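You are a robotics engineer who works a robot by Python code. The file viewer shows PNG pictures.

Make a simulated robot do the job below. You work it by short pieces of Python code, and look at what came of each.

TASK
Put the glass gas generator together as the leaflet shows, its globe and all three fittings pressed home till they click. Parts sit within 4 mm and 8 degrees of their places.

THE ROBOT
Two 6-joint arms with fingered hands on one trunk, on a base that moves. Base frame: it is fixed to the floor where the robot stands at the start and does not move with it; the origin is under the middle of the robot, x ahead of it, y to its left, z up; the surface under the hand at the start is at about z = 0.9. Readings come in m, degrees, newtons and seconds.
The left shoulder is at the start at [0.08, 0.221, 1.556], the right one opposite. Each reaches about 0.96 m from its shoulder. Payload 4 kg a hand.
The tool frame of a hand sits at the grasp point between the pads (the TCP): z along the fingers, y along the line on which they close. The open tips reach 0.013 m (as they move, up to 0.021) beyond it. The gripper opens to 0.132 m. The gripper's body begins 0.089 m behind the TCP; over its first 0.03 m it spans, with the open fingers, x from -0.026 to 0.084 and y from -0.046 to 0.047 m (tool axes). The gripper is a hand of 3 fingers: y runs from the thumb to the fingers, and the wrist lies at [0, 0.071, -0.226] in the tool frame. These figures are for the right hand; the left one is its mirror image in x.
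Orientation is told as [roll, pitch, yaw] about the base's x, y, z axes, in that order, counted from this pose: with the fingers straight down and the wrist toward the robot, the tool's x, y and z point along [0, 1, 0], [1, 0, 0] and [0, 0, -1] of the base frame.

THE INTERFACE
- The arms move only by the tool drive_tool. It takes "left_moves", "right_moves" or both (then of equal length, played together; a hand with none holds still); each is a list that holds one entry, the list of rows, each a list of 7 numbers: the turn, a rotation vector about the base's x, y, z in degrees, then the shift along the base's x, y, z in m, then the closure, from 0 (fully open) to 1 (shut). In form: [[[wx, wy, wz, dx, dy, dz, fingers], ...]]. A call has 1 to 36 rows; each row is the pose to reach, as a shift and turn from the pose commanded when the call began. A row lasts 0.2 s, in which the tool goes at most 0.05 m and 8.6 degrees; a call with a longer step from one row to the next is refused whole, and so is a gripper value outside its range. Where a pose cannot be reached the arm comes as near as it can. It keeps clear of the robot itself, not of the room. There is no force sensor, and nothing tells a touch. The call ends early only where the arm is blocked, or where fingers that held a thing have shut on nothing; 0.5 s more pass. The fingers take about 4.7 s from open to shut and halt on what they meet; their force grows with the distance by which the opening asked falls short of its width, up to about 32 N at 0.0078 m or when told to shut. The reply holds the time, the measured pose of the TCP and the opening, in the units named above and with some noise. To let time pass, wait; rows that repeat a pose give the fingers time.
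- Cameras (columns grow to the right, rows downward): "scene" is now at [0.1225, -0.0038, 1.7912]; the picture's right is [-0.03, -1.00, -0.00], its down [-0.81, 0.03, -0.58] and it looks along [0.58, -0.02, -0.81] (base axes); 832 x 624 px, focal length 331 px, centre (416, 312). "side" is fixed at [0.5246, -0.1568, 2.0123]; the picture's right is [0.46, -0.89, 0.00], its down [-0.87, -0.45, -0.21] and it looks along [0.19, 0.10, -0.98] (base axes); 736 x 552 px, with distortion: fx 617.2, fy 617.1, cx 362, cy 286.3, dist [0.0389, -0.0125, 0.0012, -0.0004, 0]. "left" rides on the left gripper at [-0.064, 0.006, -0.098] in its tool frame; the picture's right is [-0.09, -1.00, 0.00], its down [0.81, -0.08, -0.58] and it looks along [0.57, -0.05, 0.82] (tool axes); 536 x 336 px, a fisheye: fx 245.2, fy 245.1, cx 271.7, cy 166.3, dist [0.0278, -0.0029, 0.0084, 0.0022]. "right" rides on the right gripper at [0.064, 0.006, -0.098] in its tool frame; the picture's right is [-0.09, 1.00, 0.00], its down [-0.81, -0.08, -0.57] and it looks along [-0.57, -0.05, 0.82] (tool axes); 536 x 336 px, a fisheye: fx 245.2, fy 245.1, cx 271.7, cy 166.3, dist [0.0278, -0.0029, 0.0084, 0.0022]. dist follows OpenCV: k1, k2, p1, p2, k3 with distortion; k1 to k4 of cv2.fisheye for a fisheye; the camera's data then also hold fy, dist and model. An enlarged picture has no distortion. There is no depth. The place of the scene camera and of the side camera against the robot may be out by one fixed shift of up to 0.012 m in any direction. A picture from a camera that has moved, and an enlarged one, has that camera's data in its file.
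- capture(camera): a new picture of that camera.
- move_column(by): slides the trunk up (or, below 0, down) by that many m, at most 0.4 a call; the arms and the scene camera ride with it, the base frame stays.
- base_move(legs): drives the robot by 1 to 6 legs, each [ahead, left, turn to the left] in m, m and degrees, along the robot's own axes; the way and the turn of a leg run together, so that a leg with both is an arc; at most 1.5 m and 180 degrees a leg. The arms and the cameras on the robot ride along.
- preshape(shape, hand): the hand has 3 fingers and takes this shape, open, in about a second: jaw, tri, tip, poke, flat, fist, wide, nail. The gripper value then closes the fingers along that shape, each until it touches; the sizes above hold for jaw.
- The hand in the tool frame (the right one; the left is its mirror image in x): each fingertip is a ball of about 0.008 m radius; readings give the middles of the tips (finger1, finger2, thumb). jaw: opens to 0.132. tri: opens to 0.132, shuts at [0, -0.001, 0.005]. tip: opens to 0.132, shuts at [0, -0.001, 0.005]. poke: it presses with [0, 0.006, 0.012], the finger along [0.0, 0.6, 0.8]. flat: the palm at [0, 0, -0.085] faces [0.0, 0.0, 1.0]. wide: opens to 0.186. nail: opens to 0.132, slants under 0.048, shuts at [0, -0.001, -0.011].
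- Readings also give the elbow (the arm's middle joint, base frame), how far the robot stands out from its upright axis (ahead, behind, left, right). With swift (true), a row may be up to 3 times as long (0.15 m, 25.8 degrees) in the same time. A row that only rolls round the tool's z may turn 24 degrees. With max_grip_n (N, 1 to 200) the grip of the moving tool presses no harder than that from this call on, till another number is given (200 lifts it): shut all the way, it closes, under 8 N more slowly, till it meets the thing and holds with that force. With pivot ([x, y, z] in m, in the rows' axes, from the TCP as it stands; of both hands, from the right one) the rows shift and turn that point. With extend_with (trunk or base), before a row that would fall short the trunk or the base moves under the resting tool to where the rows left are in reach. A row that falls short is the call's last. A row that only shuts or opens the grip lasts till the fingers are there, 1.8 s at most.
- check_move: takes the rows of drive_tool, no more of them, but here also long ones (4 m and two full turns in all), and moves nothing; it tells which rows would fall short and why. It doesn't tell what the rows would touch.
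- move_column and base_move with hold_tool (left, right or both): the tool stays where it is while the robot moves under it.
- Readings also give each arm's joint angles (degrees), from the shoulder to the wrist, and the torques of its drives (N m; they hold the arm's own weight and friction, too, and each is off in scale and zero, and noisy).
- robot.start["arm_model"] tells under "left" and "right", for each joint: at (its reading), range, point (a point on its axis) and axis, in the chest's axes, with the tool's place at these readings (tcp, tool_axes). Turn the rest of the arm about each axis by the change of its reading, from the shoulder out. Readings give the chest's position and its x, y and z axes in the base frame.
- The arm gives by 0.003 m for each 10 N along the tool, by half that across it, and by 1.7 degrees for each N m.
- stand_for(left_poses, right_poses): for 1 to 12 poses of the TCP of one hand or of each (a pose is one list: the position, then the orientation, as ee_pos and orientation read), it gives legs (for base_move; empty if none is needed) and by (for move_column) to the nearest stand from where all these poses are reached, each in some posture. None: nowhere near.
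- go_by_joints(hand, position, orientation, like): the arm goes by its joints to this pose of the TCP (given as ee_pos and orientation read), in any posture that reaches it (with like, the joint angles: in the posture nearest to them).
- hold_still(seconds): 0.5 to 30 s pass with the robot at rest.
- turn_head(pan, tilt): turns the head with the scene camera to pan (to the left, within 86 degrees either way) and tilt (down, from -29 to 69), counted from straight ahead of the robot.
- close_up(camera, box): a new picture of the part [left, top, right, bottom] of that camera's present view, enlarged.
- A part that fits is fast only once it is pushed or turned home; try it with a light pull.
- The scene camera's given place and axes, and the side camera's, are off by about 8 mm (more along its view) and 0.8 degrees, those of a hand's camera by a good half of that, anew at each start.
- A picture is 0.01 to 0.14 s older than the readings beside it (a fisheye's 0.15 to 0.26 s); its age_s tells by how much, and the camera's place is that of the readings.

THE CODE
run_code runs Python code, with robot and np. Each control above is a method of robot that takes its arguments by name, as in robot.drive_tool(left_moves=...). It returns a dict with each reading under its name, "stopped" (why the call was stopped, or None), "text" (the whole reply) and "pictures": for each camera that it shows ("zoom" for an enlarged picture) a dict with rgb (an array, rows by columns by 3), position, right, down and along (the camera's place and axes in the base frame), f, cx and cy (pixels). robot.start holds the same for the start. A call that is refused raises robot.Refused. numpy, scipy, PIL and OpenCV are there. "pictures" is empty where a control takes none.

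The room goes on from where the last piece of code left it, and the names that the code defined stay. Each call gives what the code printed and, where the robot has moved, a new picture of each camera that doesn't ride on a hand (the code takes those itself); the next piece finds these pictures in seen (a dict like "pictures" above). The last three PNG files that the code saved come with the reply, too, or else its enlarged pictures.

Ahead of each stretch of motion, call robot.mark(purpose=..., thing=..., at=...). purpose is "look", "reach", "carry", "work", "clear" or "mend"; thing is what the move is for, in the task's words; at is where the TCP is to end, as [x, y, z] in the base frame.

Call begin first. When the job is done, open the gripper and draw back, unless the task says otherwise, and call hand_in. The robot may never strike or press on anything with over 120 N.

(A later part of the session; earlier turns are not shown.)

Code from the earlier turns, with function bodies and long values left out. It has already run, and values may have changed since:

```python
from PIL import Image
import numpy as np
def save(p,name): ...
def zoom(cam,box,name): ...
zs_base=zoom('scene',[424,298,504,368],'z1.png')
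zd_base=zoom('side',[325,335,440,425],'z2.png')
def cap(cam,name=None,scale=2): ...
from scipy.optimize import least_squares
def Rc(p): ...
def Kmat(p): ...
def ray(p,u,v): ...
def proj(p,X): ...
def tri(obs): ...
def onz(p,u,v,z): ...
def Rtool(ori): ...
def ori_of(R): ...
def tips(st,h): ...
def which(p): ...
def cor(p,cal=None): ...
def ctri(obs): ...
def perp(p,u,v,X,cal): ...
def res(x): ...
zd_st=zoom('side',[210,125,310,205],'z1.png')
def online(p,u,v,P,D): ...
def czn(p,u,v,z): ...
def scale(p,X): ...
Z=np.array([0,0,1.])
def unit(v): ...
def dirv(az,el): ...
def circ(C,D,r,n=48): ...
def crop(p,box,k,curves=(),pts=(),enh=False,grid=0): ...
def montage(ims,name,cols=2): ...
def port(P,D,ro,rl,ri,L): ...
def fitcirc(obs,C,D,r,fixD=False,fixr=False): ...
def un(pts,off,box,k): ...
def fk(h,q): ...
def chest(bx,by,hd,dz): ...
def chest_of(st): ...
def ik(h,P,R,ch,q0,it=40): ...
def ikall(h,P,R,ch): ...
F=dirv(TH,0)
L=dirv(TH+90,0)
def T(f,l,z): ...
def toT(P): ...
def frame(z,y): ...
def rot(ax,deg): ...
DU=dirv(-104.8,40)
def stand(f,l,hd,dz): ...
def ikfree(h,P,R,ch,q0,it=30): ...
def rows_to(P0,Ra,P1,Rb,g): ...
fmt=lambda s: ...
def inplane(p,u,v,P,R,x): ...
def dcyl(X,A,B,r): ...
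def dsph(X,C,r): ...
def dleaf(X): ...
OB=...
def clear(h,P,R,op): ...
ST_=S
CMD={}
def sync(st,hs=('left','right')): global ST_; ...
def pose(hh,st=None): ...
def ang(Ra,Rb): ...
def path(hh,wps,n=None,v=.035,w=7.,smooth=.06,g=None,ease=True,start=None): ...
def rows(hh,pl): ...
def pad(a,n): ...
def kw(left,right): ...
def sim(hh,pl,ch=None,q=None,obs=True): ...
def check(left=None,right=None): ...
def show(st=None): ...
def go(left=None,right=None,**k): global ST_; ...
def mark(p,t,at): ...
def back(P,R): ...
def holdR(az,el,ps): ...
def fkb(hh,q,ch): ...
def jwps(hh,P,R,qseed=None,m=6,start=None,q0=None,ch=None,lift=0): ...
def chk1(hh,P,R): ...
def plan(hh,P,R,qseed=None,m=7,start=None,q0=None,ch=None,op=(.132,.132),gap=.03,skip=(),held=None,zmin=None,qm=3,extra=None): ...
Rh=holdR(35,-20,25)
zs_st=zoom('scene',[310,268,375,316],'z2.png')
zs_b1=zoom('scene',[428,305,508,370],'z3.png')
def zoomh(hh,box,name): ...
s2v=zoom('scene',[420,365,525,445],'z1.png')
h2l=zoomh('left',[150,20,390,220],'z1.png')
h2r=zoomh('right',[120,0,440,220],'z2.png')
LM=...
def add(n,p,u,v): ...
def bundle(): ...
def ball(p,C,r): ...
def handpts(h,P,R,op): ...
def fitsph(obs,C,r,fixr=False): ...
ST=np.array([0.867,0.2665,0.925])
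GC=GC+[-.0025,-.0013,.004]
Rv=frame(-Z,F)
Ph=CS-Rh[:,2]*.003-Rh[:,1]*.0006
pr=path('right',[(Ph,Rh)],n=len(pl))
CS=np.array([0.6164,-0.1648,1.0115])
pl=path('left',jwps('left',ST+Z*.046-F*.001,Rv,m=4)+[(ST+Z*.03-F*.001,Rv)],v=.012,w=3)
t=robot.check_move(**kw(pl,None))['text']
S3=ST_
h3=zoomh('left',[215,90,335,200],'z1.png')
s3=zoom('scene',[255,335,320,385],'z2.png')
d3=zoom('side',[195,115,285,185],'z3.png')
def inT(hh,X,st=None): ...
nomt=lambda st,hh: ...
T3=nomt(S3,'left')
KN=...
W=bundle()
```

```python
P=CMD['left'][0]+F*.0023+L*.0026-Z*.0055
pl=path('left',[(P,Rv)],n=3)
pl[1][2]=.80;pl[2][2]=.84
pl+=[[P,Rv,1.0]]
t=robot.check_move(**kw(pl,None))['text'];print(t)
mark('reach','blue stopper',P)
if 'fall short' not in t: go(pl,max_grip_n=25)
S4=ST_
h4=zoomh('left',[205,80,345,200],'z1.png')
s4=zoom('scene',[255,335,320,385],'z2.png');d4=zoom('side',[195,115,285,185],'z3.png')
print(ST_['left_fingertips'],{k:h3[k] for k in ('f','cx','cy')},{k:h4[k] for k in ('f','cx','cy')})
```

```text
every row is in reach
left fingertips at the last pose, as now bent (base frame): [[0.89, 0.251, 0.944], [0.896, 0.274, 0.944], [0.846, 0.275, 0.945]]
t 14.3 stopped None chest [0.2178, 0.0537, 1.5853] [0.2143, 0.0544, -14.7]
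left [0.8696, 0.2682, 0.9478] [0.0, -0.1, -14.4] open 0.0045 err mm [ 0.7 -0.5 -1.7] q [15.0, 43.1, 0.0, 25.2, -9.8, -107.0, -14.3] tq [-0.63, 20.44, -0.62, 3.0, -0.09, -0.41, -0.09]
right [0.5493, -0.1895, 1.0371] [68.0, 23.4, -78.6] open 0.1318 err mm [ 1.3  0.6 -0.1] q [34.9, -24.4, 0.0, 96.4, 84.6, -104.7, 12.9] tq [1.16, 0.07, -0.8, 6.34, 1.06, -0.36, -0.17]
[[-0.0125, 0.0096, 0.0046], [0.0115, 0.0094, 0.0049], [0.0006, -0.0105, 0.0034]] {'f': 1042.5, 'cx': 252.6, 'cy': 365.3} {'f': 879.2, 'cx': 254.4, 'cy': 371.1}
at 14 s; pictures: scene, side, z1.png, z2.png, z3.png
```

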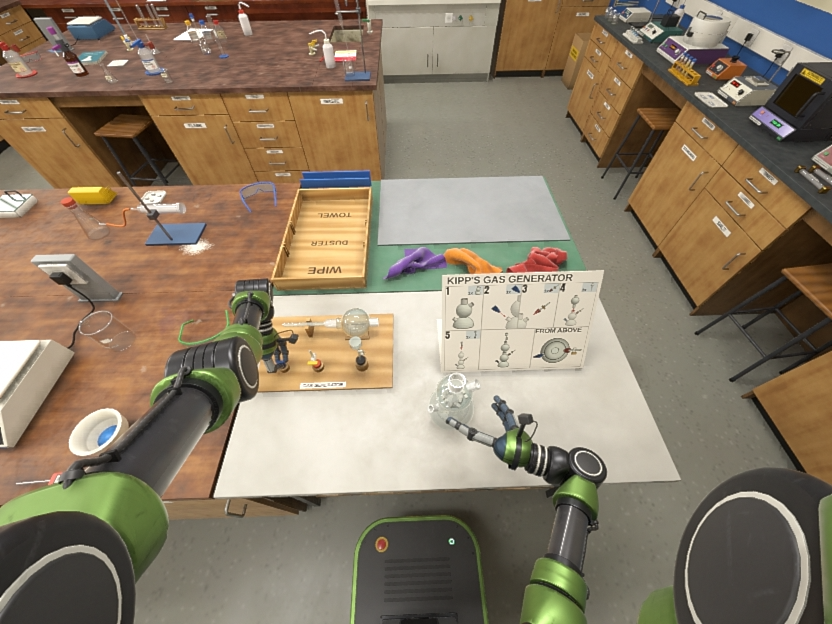

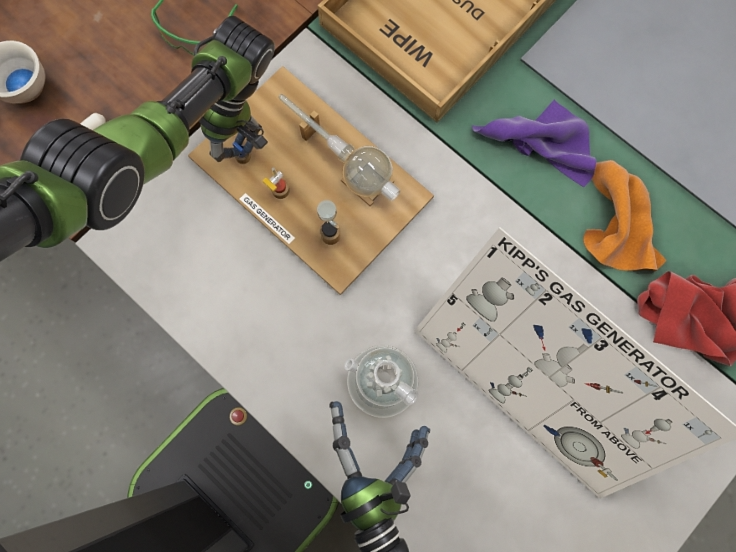

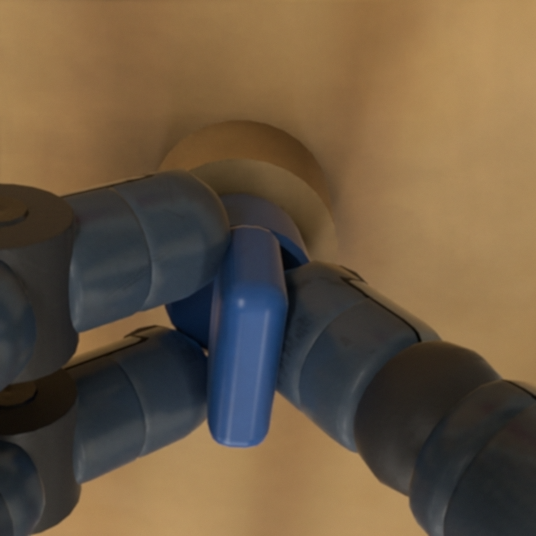

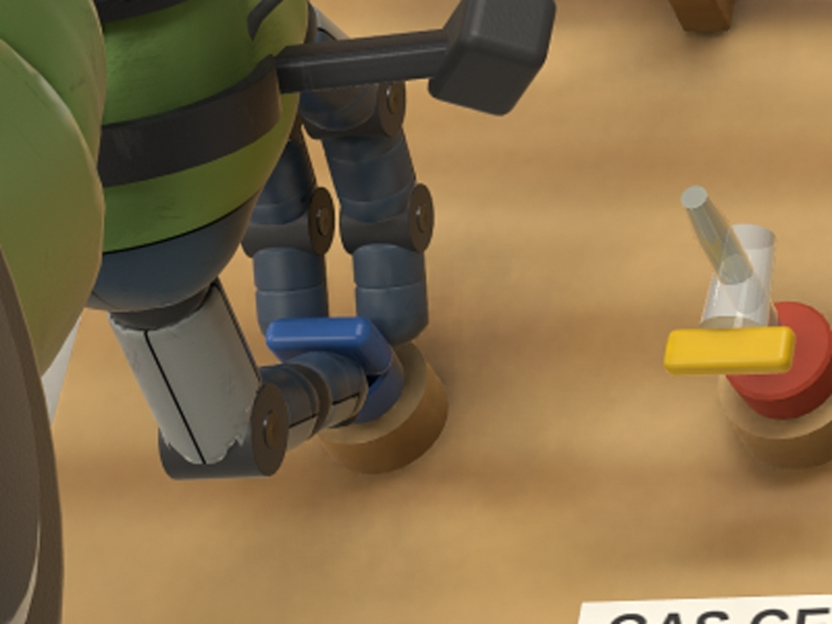

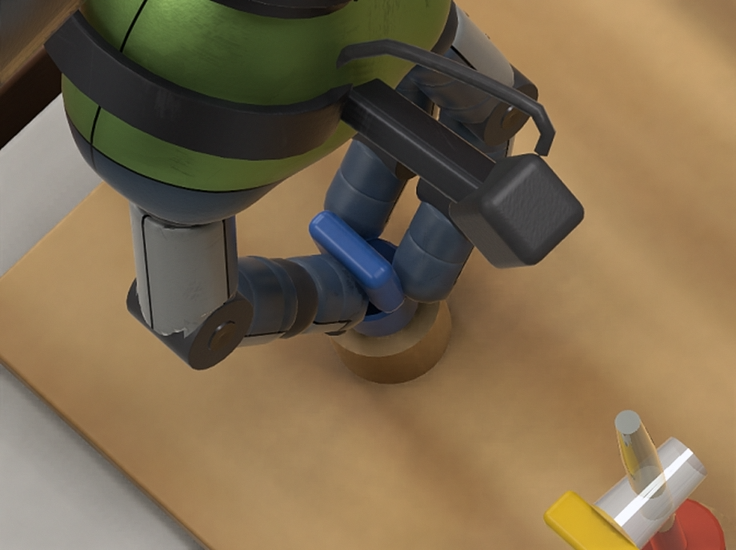

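```python
PT,PU,PL=W['top'],W['up'],W['low'];TP=np.array([0.8437,0.1703,0.923]);FU=np.array([0.8102,0.0447,0.938]);ST=W['sth']
DL=dirv(95,44)
Rin=frame(-DL,dirv(5,0));Ppre=PL+DL*.054
Pup=CMD['left'][0]+Z*.021
held=np.array([[0,0,.02,.011],[0,0,.034,.007]])
w=plan('left',PL+DL*.085,Rin,[-15,0,0,90,58,-104,27],start=[Pup,Rv,1.],op=(.005,.005),gap=.03,held=held,m=8,qm=2.5)
p1=[[CMD['left'][0]+Z*dz,Rv,1.] for dz in (.003,.008,.014,.021)]
p2=path('left',w+[(Ppre,Rin,1.6)],start=p1[-1],v=.032,smooth=.04)
pl=p1+p2
Ph=CS-Rh[:,2]*.003-Rh[:,1]*.0006
pr=[CMD['right']]*(len(pl)-12)+path('right',[(Ph+F*.001,Rh)],n=12)
for i in range(1,5): pr[-i][2]=.17-.04*(i-1)
print(np.array([np.r_[toT(p[0]),ori_of(p[1])] for p in pl]))
check(pl,pr)
Xa,ra=handpts('left',PL+DL*.02,Rin,.005);Xb,rb=handpts('right',Ph,Rh,.11)
print('hand-hand',(np.linalg.norm(Xa[:,None]-Xb[None],axis=2)-ra[:,None]-rb[None]).min(),clear('left',PL+DL*.0255,Rin,.005))
```

```text
[[  0.1353   0.4832   0.9525   0.       0.     -14.6   ]
 [  0.1353   0.4832   0.9575   0.       0.     -14.6   ]
 [  0.1353   0.4832   0.9635   0.       0.     -14.6   ]
 [  0.1353   0.4832   0.9705   0.       0.     -14.6   ]
 [  0.1404   0.4778   0.9728  -0.2983  -1.0514 -13.969 ]
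 [  0.1498   0.4677   0.9772  -0.8857  -3.     -12.7774]
 [  0.1635   0.4529   0.9835  -1.829   -5.8146 -10.9839]
 [  0.1797   0.4326   0.9916  -3.3129  -9.31    -8.4298]
 [  0.1905   0.4078   0.9992  -5.4151 -12.3462  -5.2316]
 [  0.1945   0.3805   1.0057  -8.1047 -14.7087  -1.5632]
 [  0.1894   0.3555   1.0099 -11.6216 -16.6376   2.3187]
 [  0.1712   0.3364   1.0109 -15.9833 -17.9111   6.1031]
 [  0.1459   0.3232   1.0108 -20.1232 -18.2642   9.1813]
 [  0.1192   0.3115   1.0104 -23.77   -17.7455  11.4446]
 [  0.0939   0.2969   1.0096 -27.1516 -16.4291  12.9824]
 [  0.0709   0.2791   1.0092 -30.2326 -14.6403  13.7374]
 [  0.0512   0.2577   1.0099 -32.9208 -12.5934  13.5247]
 [  0.0335   0.2343   1.0113 -35.3764 -10.435   12.6904]
 [  0.017    0.2101   1.0134 -37.685   -8.2184  11.4436]
 [  0.0011   0.1854   1.0158 -39.9241  -5.9892   9.9243]
 [ -0.0145   0.1606   1.0186 -42.1277  -3.7739   8.2389]
 [ -0.0287   0.1365   1.0207 -44.1971  -1.7156   6.5289]
 [ -0.0363   0.1174   1.0181 -45.53    -0.4388   5.4004]
 [ -0.0365   0.1064   1.0116 -45.9104  -0.0832   5.0764]
 [ -0.0349   0.0999   1.0058 -45.9829  -0.0159   5.0146]
 [ -0.0339   0.0965   1.0026 -46.       0.       5.    ]]
left 26 margins [2, 3, 4, 2, 2, 1, 1, 2, 2, 2, 2, 2, 2, 2, 2, 2, 2, 2, 2, 3, 3, 4, 5, 7, 8, 9] maxdq 8 q [ -10.   -5.    0.   93.   56. -106.   19.]
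  clear {'sphere': 36, 'dome': 66, 'neck': 75, 'uport': 115, 'lport': 41, 'leaf': 174, 'table': 33, 'tap': 5, 'funnel': 20, 'globe': 48}
right 26 margins [10, 10, 10, 10, 10, 10, 10, 10, 10, 10, 10, 10, 10, 10, 11, 12, 14, 16, 17, 19, 21, 22, 23, 25, 26, 26] maxdq 2 q [ 18. -18.   0.  87.  90. -89.  11.]
  clear {'sphere': 6, 'dome': 17, 'neck': 25, 'uport': 22, 'lport': 55, 'leaf': 106, 'table': 61, 'tap': 340, 'funnel': 226, 'globe': 308}
every row is in reach
left fingertips at the last pose, as now bent (base frame): [[0.62, -0.074, 1.007], [0.618, -0.058, 0.99], [0.599, -0.066, 1.0]]
right fingertips at the last pose, as now bent (base frame): [[0.639, -0.233, 0.991], [0.628, -0.226, 0.971], [0.606, -0.096, 1.04]]
hand-hand 0.03797954085153645 {'sphere': 19, 'dome': 37, 'neck': 73, 'uport': 107, 'lport': 13, 'leaf': 150, 'table': 56, 'tap': 182, 'funnel': 107, 'globe': 231}
at 14 s; pictures: scene, side
```

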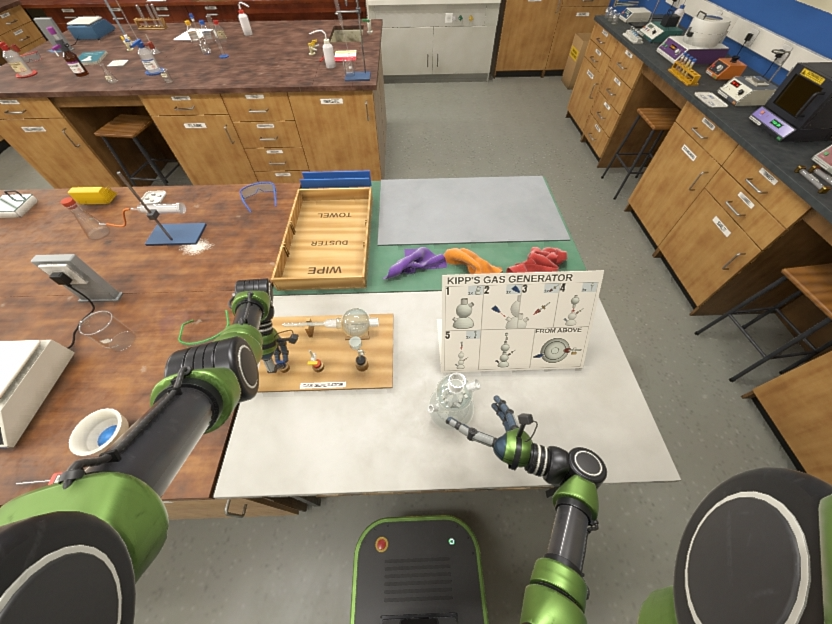

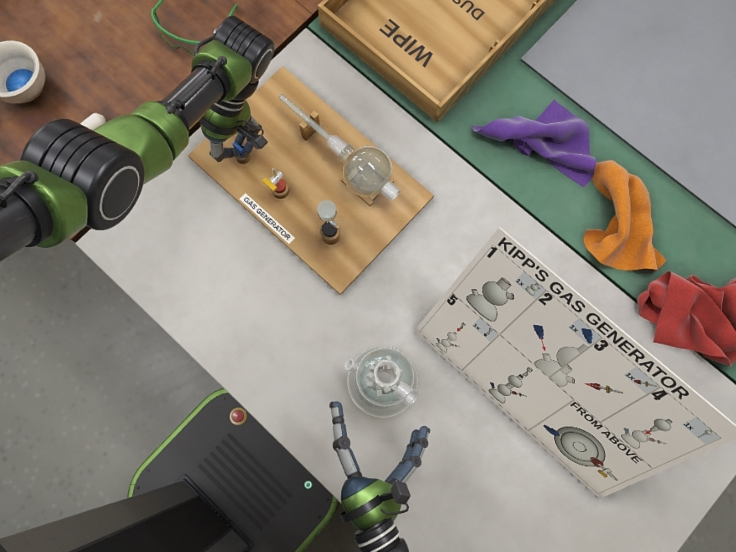

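```python
ch=chest_of(ST_)
def oriT(roll,pit,yaw): return rot(Z,yaw)@rot(L,-pit)@rot(F,roll)@Rv
vias=[(T(.118,.48,.977),oriT(-2,11,0)),(T(.085,.465,.98),oriT(-6,20,1)),(T(.05,.425,.985),oriT(-13,25,3)),(T(.02,.35,.995),oriT(-25,25,8)),(T(-.01,.25,1.01),oriT(-37,15,14)),(PL+DL*.085+L*.01,rot(L,-1)@Rin),(Ppre,Rin,1.6)]
for v_ in vias: print(np.round(ikfree('left',v_[0],v_[1],ch,[0,10,0,80,20,-110,0])[0]))
p2=path('left',vias,start=p1[-1],v=.034,smooth=.035)
pl=p1+p2
pr=[list(CMD['right']) for _ in range(len(pl)-12)]+path('right',[(Ph+F*.001,Rh)],n=12)
for i in range(1,5): pr[-i][2]=.15-.04*(i-1)
check(pl,pr)
print({k:round(min((fn(held[:,:3]@p[1].T+p[0])-held[:,3]).min() for p in pl[4:]),3) for k,fn in OB.items()})
```

```text
[  17.   25.    0.   63.   -8. -116.  -19.]
[  20.   13.    0.   81.   -2. -115.  -22.]
[  20.    4.    0.   92.    5. -114.  -23.]
[  17.   -2.    0.   99.   18. -116.  -18.]
[   9.   -5.    0.  100.   35. -119.   -2.]
[  -5.   -7.    0.   99.   55. -111.   19.]
[ -10.   -5.    0.   93.   56. -106.   19.]
left 24 margins [2, 3, 4, 2, 0, -1, -2, -1, 0, 0, 0, -1, -1, -3, -4, -4, -4, -3, -1, 2, 5, 7, 8, 9] maxdq 12 q [ -10.   -5.    0.   93.   56. -106.   19.]
  clear {'sphere': 36, 'dome': 66, 'neck': 75, 'uport': 115, 'lport': 41, 'leaf': 174, 'table': 33, 'tap': 38, 'funnel': 84, 'globe': 56}
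right 24 margins [10, 10, 10, 10, 10, 10, 10, 10, 10, 10, 10, 10, 11, 12, 14, 16, 17, 19, 21, 22, 23, 25, 26, 26] maxdq 2 q [ 18. -18.   0.  87.  90. -89.  11.]
  clear {'sphere': 6, 'dome': 18, 'neck': 25, 'uport': 22, 'lport': 56, 'leaf': 105, 'table': 60, 'tap': 339, 'funnel': 226, 'globe': 308}
left hand would fall short: row 6, 7, 8, 9, 10, 11, 12, 13, 14, 15, 16, 17, 18, 19, 20, 21, 22, 23, 24 (row 6: joint 5 at its end (1 is at the shoulder); short by 0.006 m and 3.0 degrees; another posture of the arm reaches the last pose; with extend_with the robot looks for a place from which the rows are in reach)
left fingertips at the last pose, as now bent (base frame): [[0.62, -0.074, 1.007], [0.618, -0.058, 0.99], [0.599, -0.066, 1.0]]
right fingertips at the last pose, as now bent (base frame): [[0.639, -0.233, 0.991], [0.628, -0.226, 0.971], [0.606, -0.096, 1.04]]
{'sphere': np.float64(0.03), 'dome': np.float64(0.037), 'neck': np.float64(0.082), 'uport': np.float64(0.116), 'lport': np.float64(0.013), 'leaf': np.float64(0.16), 'table': np.float64(0.024), 'tap': np.float64(0.049), 'funnel': np.float64(0.096), 'globe': np.float64(0.1)}
at 14 s; pictures: scene, side
```

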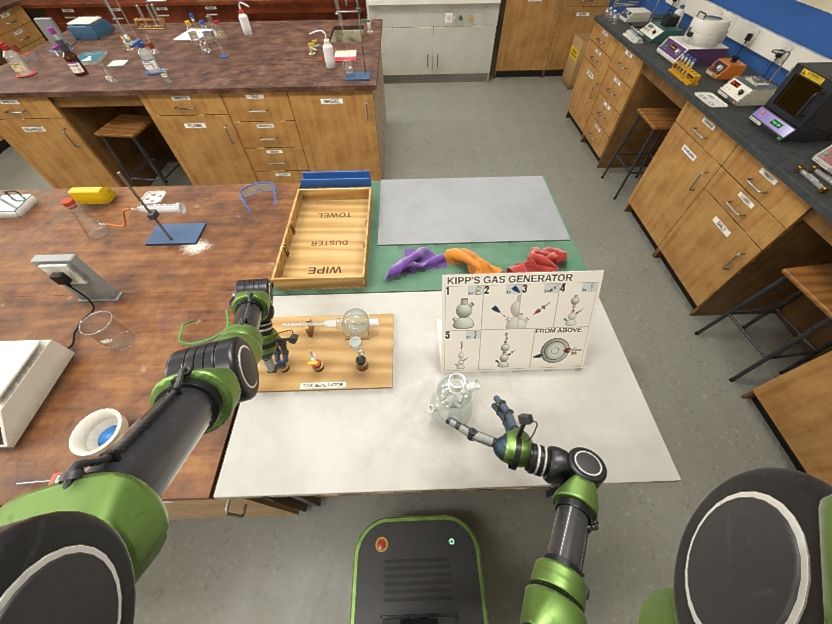

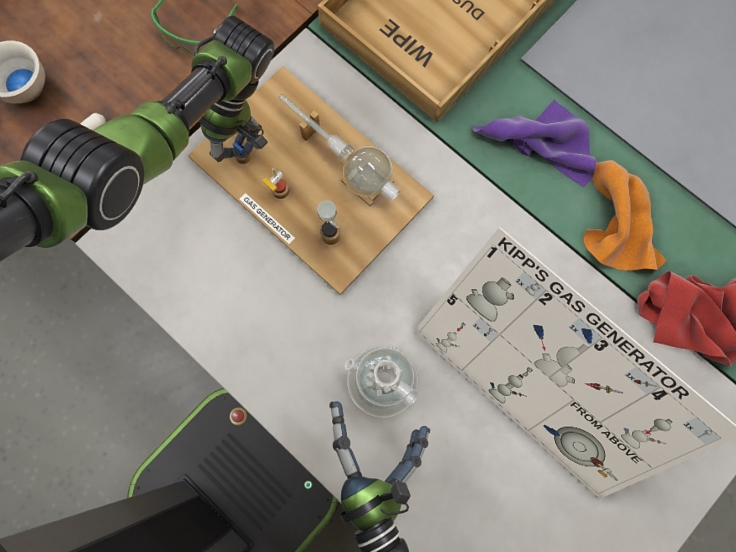

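```python
vias=[(T(.138,.483,.973),oriT(0,5,0)),(T(.128,.481,.975),oriT(-2,13,0)),(T(.088,.465,.978),oriT(-6,24,1)),(T(.05,.425,.983),oriT(-13,29,3)),(T(.02,.35,.992),oriT(-25,31,7)),(T(-.01,.25,1.005),oriT(-37,24,12)),(PL+DL*.082+L*.01,rot(L,-3)@Rin),(Ppre,Rin,1.6)]
p2=path('left',vias,start=p1[-1],v=.034,w=6,smooth=.03)
pl=p1+p2
pr=[list(CMD['right']) for _ in range(len(pl)-12)]+path('right',[(Ph+F*.001,Rh)],n=12)
for i in range(1,5): pr[-i][2]=.15-.04*(i-1)
def run(left=None,right=None,**k):
    if left: sim('left',left)
    if right: sim('right',right)
    t=robot.check_move(**kw(left,right))['text']
    if 'fall short' in t: print('NOT RUN',t);return False
    r=go(left,right,**k);return r['stopped'] is None
mark('carry','blue stopper',Ppre)
if run(pl,pr):
    S5=ST_
    h5=zoomh('left',[205,60,345,190],'z1.png')
    s5=zoom('scene',[400,365,490,435],'z2.png');d5=zoom('side',[305,330,435,430],'z3.png')
```

```text
left 26 margins [2, 3, 4, 2, 1, 1, 0, 1, 2, 3, 4, 5, 5, 5, 4, 3, 3, 3, 2, 2, 3, 4, 6, 8, 9, 9] maxdq 10 q [ -10.   -5.    0.   93.   56. -106.   19.]
  clear {'sphere': 36, 'dome': 66, 'neck': 75, 'uport': 115, 'lport': 41, 'leaf': 174, 'table': 33, 'tap': 38, 'funnel': 88, 'globe': 56}
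right 26 margins [10, 10, 10, 10, 10, 10, 10, 10, 10, 10, 10, 10, 10, 10, 11, 12, 14, 16, 17, 19, 21, 22, 23, 25, 26, 26] maxdq 2 q [ 18. -18.   0.  87.  90. -89.  11.]
  clear {'sphere': 6, 'dome': 18, 'neck': 25, 'uport': 22, 'lport': 56, 'leaf': 105, 'table': 60, 'tap': 339, 'funnel': 226, 'globe': 308}
t 20.2 stopped None chest [0.2158, 0.0529, 1.5863] [0.2143, 0.0544, -14.7]
left [0.609, -0.0652, 1.0017] [-45.8, -0.1, 5.0] open 0.0045 err mm [ 1.3 -2.3 -0.9] q [-9.8, -4.9, 0.0, 93.1, 55.6, -105.7, 19.3] tq [-0.28, 7.73, -0.81, 4.56, 0.81, -0.31, -0.25]
right [0.6156, -0.1641, 1.0112] [68.0, 23.5, -78.6] open 0.1115 err mm [ 1.   1.4 -1.6] q [17.8, -17.9, 0.0, 87.5, 90.1, -88.5, 11.4] tq [1.76, 2.47, -0.63, 6.52, 1.03, -0.51, -0.23]
at 20 s; pictures: scene, side, z1.png, z2.png, z3.png
```

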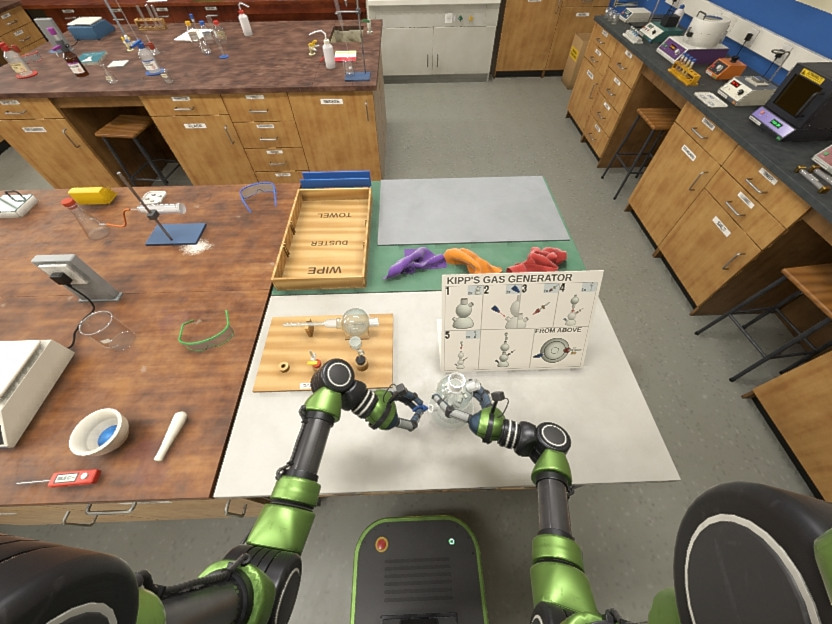

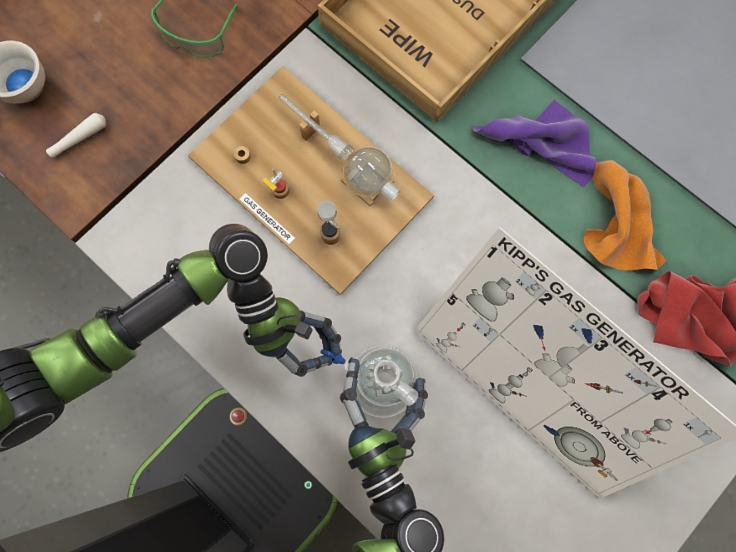

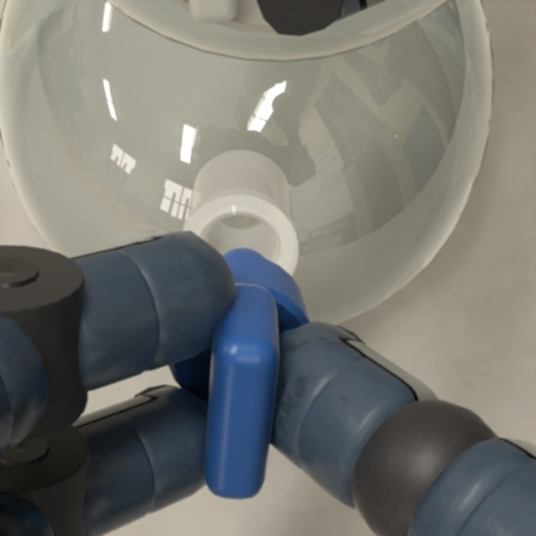

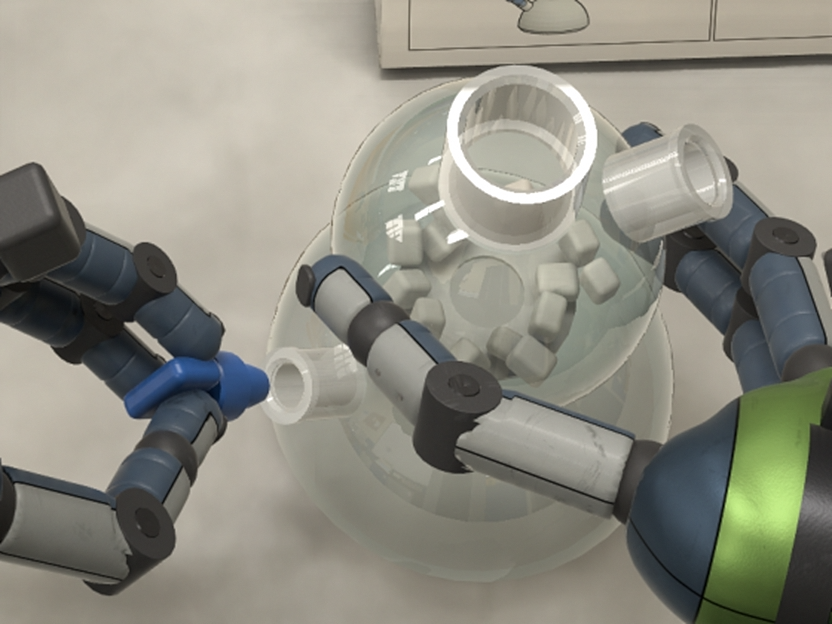

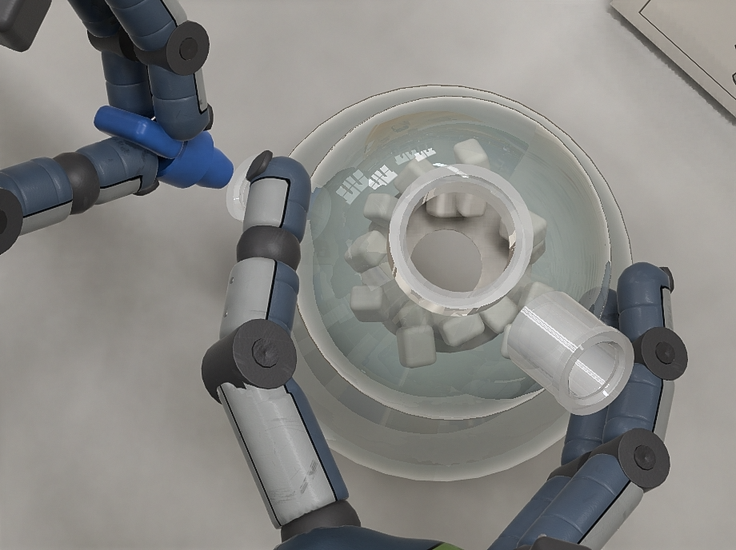

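```python
h5r=zoomh('right',[130,30,430,260],'z1.png')
T5=nomt(S5,'right')
print(np.linalg.norm(T5-CS,axis=1)-.0467,inT('right',CS)*1000)
print(ctri([(s5,521,135),(d5,461,236)]),PT)
def sil(p,C,r,n=60):
    o=cor(p)['position'];d=np.array(C)-o;D=np.linalg.norm(d);return circ(o+d*(1-r*r/D/D),d,r*np.sqrt(1-r*r/D/D),n)
crop(h5r,(0,0,536,536),1.8,[sil(h5r,X,.008,24) for X in T5]+[sil(h5r,CS,.0467),circ(PU,DU,.013),circ(PT,Z,.02)]).save('z1.png')
montage([crop(h5,(140,130,340,330),2.5,[circ(PL,DL,.011),circ(PL-DL*.02,DL,.0095)]),crop(s5,(190,290,390,490),2.5,[circ(PL,DL,.011),circ(PL-DL*.02,DL,.0095)])],'z2.png')
```

```text
[0.0175 0.0178 0.0188] [0.8092 0.6547 0.3696]
(array([ 0.6169, -0.1652,  1.0852]), [0.0001, 0.0001]) [ 0.6167 -0.1647  1.0871]
at 20 s; pictures: z1.png, z2.png
```

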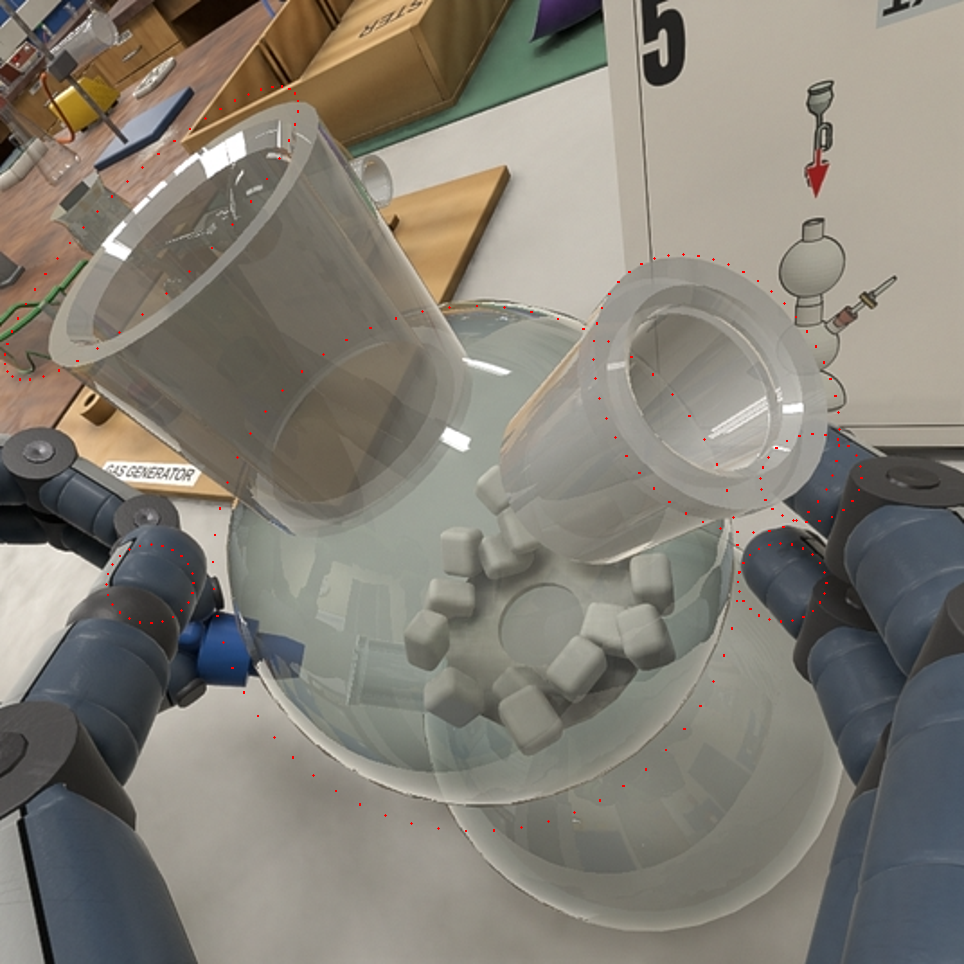

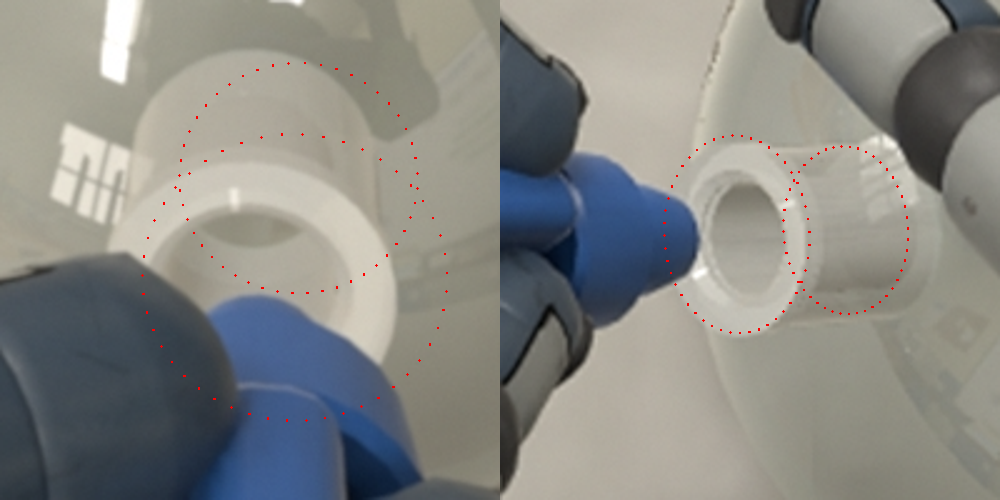

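```python
mark('reach','vessel (steady it)',CMD['right'][0])
go(None,[[CMD['right'][0],CMD['right'][1],.24],[CMD['right'][0],CMD['right'][1],.40]],max_grip_n=20)
S6=ST_
h6=zoomh('left',[240,80,300,140],'z1.png');h6r=zoomh('right',[165,150,265,215],'z2.png')
s6=zoom('scene',[408,393,448,423],'t.png');d6=zoom('side',[315,340,365,378],'t2.png')
s6v=zoom('scene',[400,365,490,435],'t3.png');d6v=zoom('side',[305,330,435,430],'t4.png')
def mont(ps,name,size=(552,414),cols=2): montage([Image.fromarray(p['rgb']).resize(size,Image.LANCZOS) if size else Image.fromarray(p['rgb']) for p in ps],name,cols)
mont([h6,h6r],'z1.png',None);mont([s6,d6],'z2.png',None);mont([s6v,d6v],'z3.png',None)
print(ST_['right_fingertips'])
```

```text
t 22.2 stopped None chest [0.2162, 0.053, 1.5863] [0.2143, 0.0545, -14.7]
left [0.6093, -0.065, 1.0017] [-45.8, -0.1, 5.0] open 0.0045 err mm [ 1.6 -2.1 -0.9] q [-9.8, -4.9, 0.0, 93.1, 55.6, -105.8, 19.3] tq [-0.55, 8.01, -0.34, 4.58, 0.78, -0.25, -0.22]
right [0.6158, -0.1663, 1.0114] [67.8, 23.4, -78.7] open 0.0809 err mm [ 1.2 -0.8 -1.4] q [17.7, -17.9, 0.0, 87.5, 90.0, -88.3, 11.3] tq [1.99, 2.84, -0.79, 6.71, 1.16, -0.48, -0.25]
[[0.0124, 0.0498, 0.005], [-0.0126, 0.0495, 0.0047], [0.0003, -0.0493, 0.0037]]
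at 22 s; pictures: scene, side, z1.png, z2.png, z3.png
```

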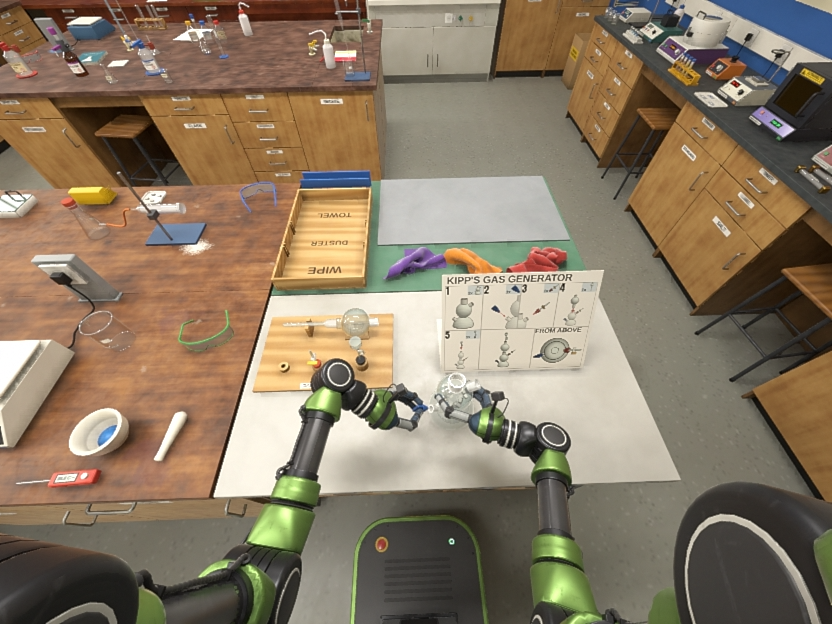

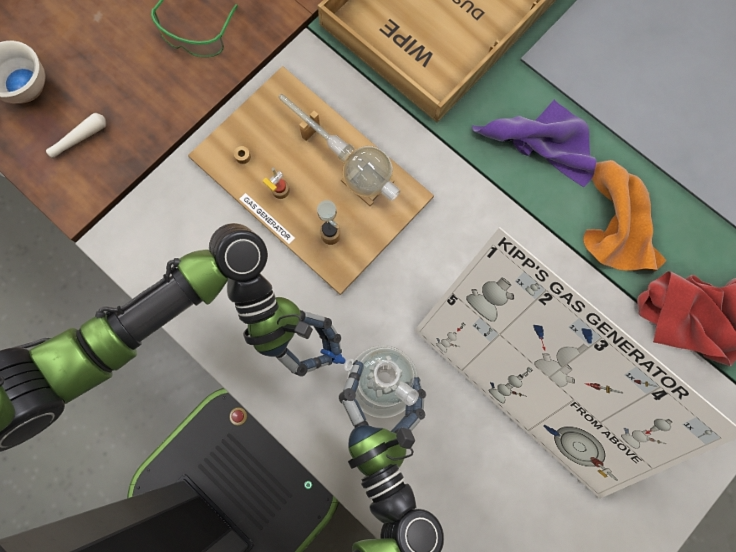

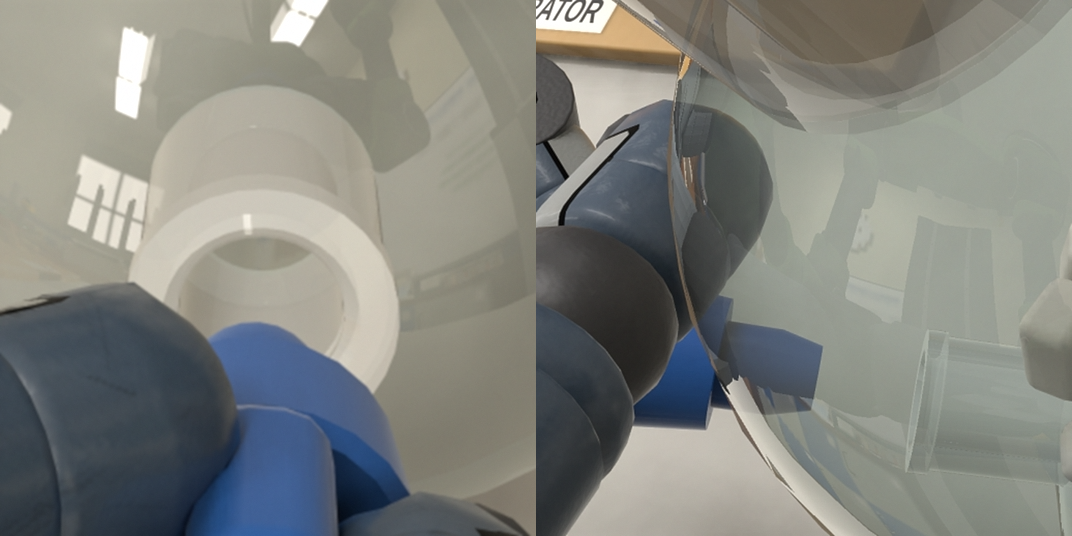

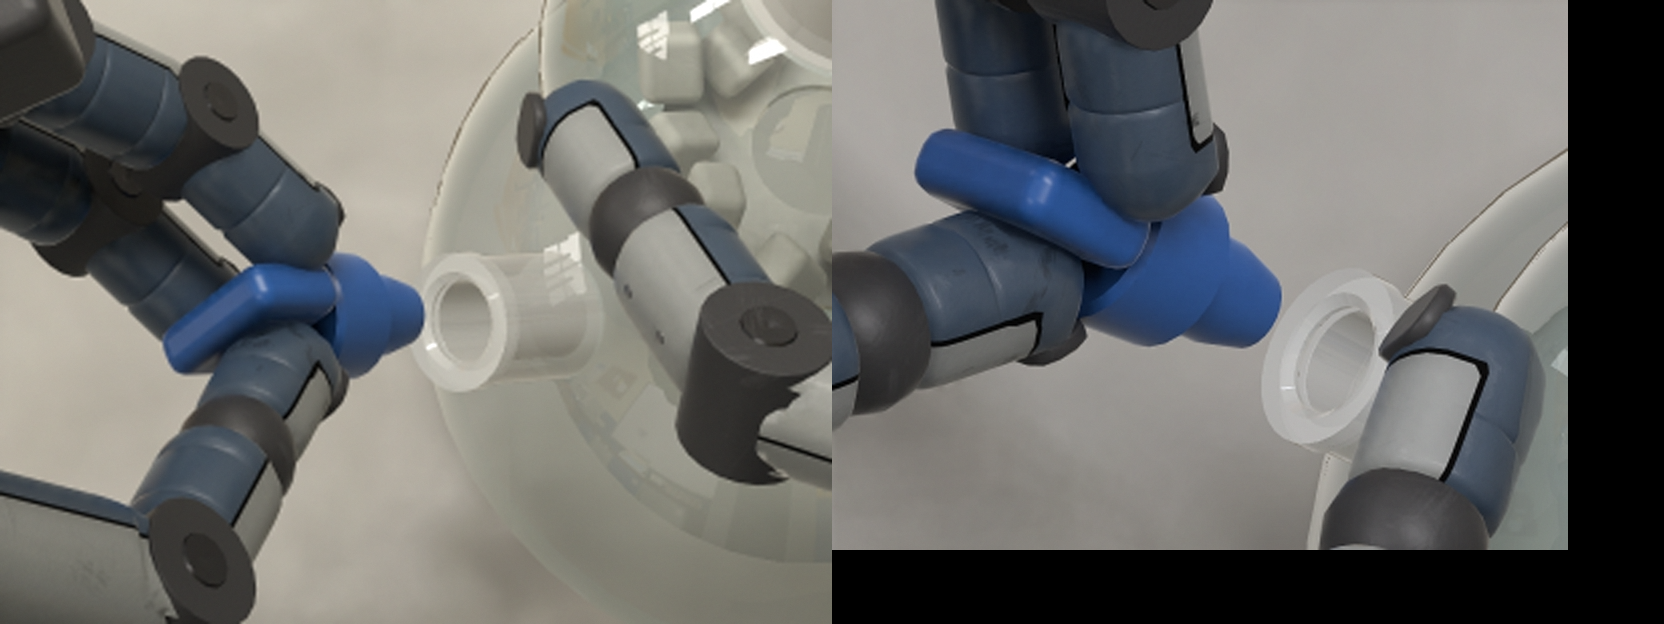

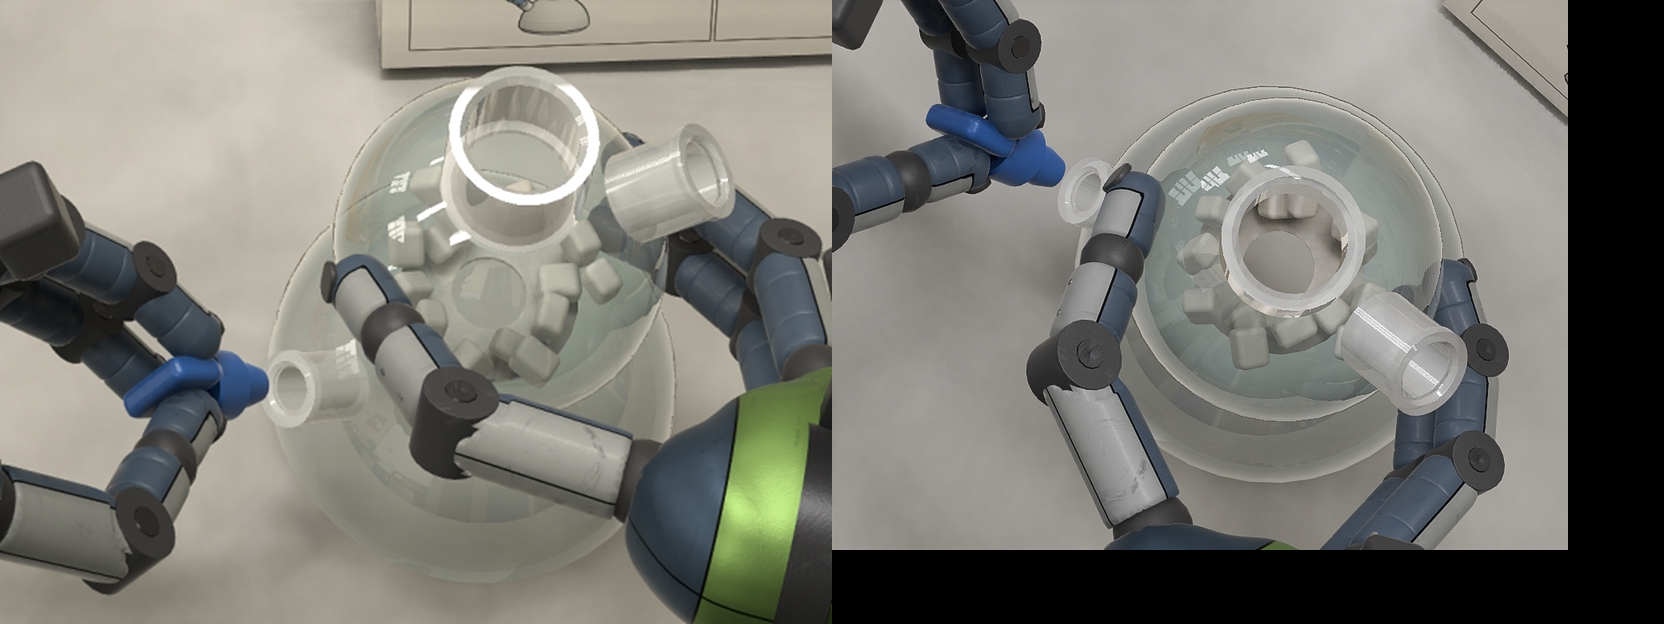

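```python
def cdist(p,C,D,r,uv,off=(0,0)):
    q=proj(cor(p),circ(C,D,r,240))+off;out=[];sc=scale(p,C)
    for w in np.array(uv,float):
        i=np.argmin(np.linalg.norm((q[:-1]+q[1:])/2-w,axis=1));t=unit(q[i+1]-q[i]);out.append(sc*(t[0]*(w-q[i])[1]-t[1]*(w-q[i])[0]))
    return out
def pdist(p,C,uv,off=(0,0)): return list((proj(cor(p),C)+off-np.array(uv))*scale(p,C))
views=[s6,d6,h6,h6r]
def rs(x):
    Pp=PL+x[:3]/1000;Dp=dirv(x[3],x[4]);Pt=PL+x[5:8]/1000;Ds=dirv(x[8],x[9]);o=x[10:18].reshape(4,2);rt,rc,ln,rp=x[18:22]/1000
    of=[o[i]/scale(views[i],PL) for i in range(4)];r=[]
    r+=cdist(s6,Pp,Dp,rp,[(468,252),(440,270),(423,322),(435,372),(463,391),(495,370),(508,320),(497,272)],of[0])
    r+=cdist(d6,Pp,Dp,rp,[(523,268),(478,290),(443,340),(429,395),(443,432),(473,443),(556,290)],of[1])
    r+=cdist(h6,Pp,Dp,rp,[(265,190),(200,205),(150,245),(130,280),(330,205),(380,252),(400,320),(390,365)],of[2])
    r+=pdist(h6r,Pp,(382,401),of[3])
    a_=proj(cor(h6r),[Pp,Pp-Dp*.02]);r.append((np.degrees(np.arctan2(*(a_[1]-a_[0])[::-1]))-6.6)*.3)
    r+=cdist(s6,Pt,Ds,rt,[(423,315),(418,295),(408,284),(418,335),(408,344)],of[0])+cdist(s6,Pt+Ds*ln,Ds,rc,[(362,256),(381,275),(390,310),(384,352),(362,373)],of[0])
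    r+=cdist(d6,Pt,Ds,rt,[(449,295),(443,278),(440,325),(418,346)],of[1])+cdist(d6,Pt+Ds*ln,Ds,rc,[(388,203),(396,235),(386,290),(358,328),(323,345)],of[1])
    r+=cdist(h6,Pt,Ds,rt,[(255,322),(228,328),(285,331)],of[2])+cdist(h6,Pt+Ds*ln,Ds,rc,[(330,358),(373,395)],of[2])
    r+=pdist(h6r,Pt,(280.5,379),of[3])+pdist(h6r,Pt+Ds*ln,(184,364),of[3])
    r+=list(o[:2].ravel()*.3)+list(o[2:].ravel()*.08)+[(x[4]-45)*.1]
    return np.array(r)
s=least_squares(rs,np.r_[0,0,0,95,44,DL*15,95,44,np.zeros(8),5,10,14,11],diff_step=None);x=s.x
print(np.round(x,2),np.std(s.fun))
Pp=PL+x[:3]/1000;Dp=dirv(x[3],x[4]);Pt=PL+x[5:8]/1000;Ds=dirv(x[8],x[9])
print('port-tip in tool',(Pp-Pt)@pose('left')[1]*1000,'tip in tool',inT('left',Pt)*1000,'Ds',Ds@pose('left')[1],'Dp',Dp@pose('left')[1])
top=ctri([(s6v,524,136),(d6v,463,238)])[0];print(top,np.degrees(np.arctan2(*(Pp-top)[1::-1])))
```

```text
[-1.09 -0.98 -0.54 92.38 39.49 -1.06  9.21 11.17 95.15 45.29  0.39  0.25
 -0.34 -0.26 -3.54  0.97 -0.05 -3.67  4.62  9.38 13.9  10.61] 0.3267856794858929
port-tip in tool [ 1.3213 -0.9361 15.4338] tip in tool [-0.7925 -1.7189 37.3613] Ds [-0.0191 -0.0006 -0.9998] Dp [ 0.0816  0.0363 -0.996 ]
[ 0.6167 -0.1659  1.0849] 96.08285851421
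at 22 s; pictures: none, as the robot has not moved
```

```python
h6r2=zoomh('right',[222,180,268,216],'t.png')
montage([crop(h6r2,(0,0,536,536),1.3,enh=True),crop(zs_b1,(150,325,275,440),5.5,enh=True),crop(d6,(410,250,620,470),3.2,enh=True),crop(h6,(110,70,420,400),2.1,enh=True)],'z1.png')
```

```text
at 22 s; pictures: t.png, z1.png
```

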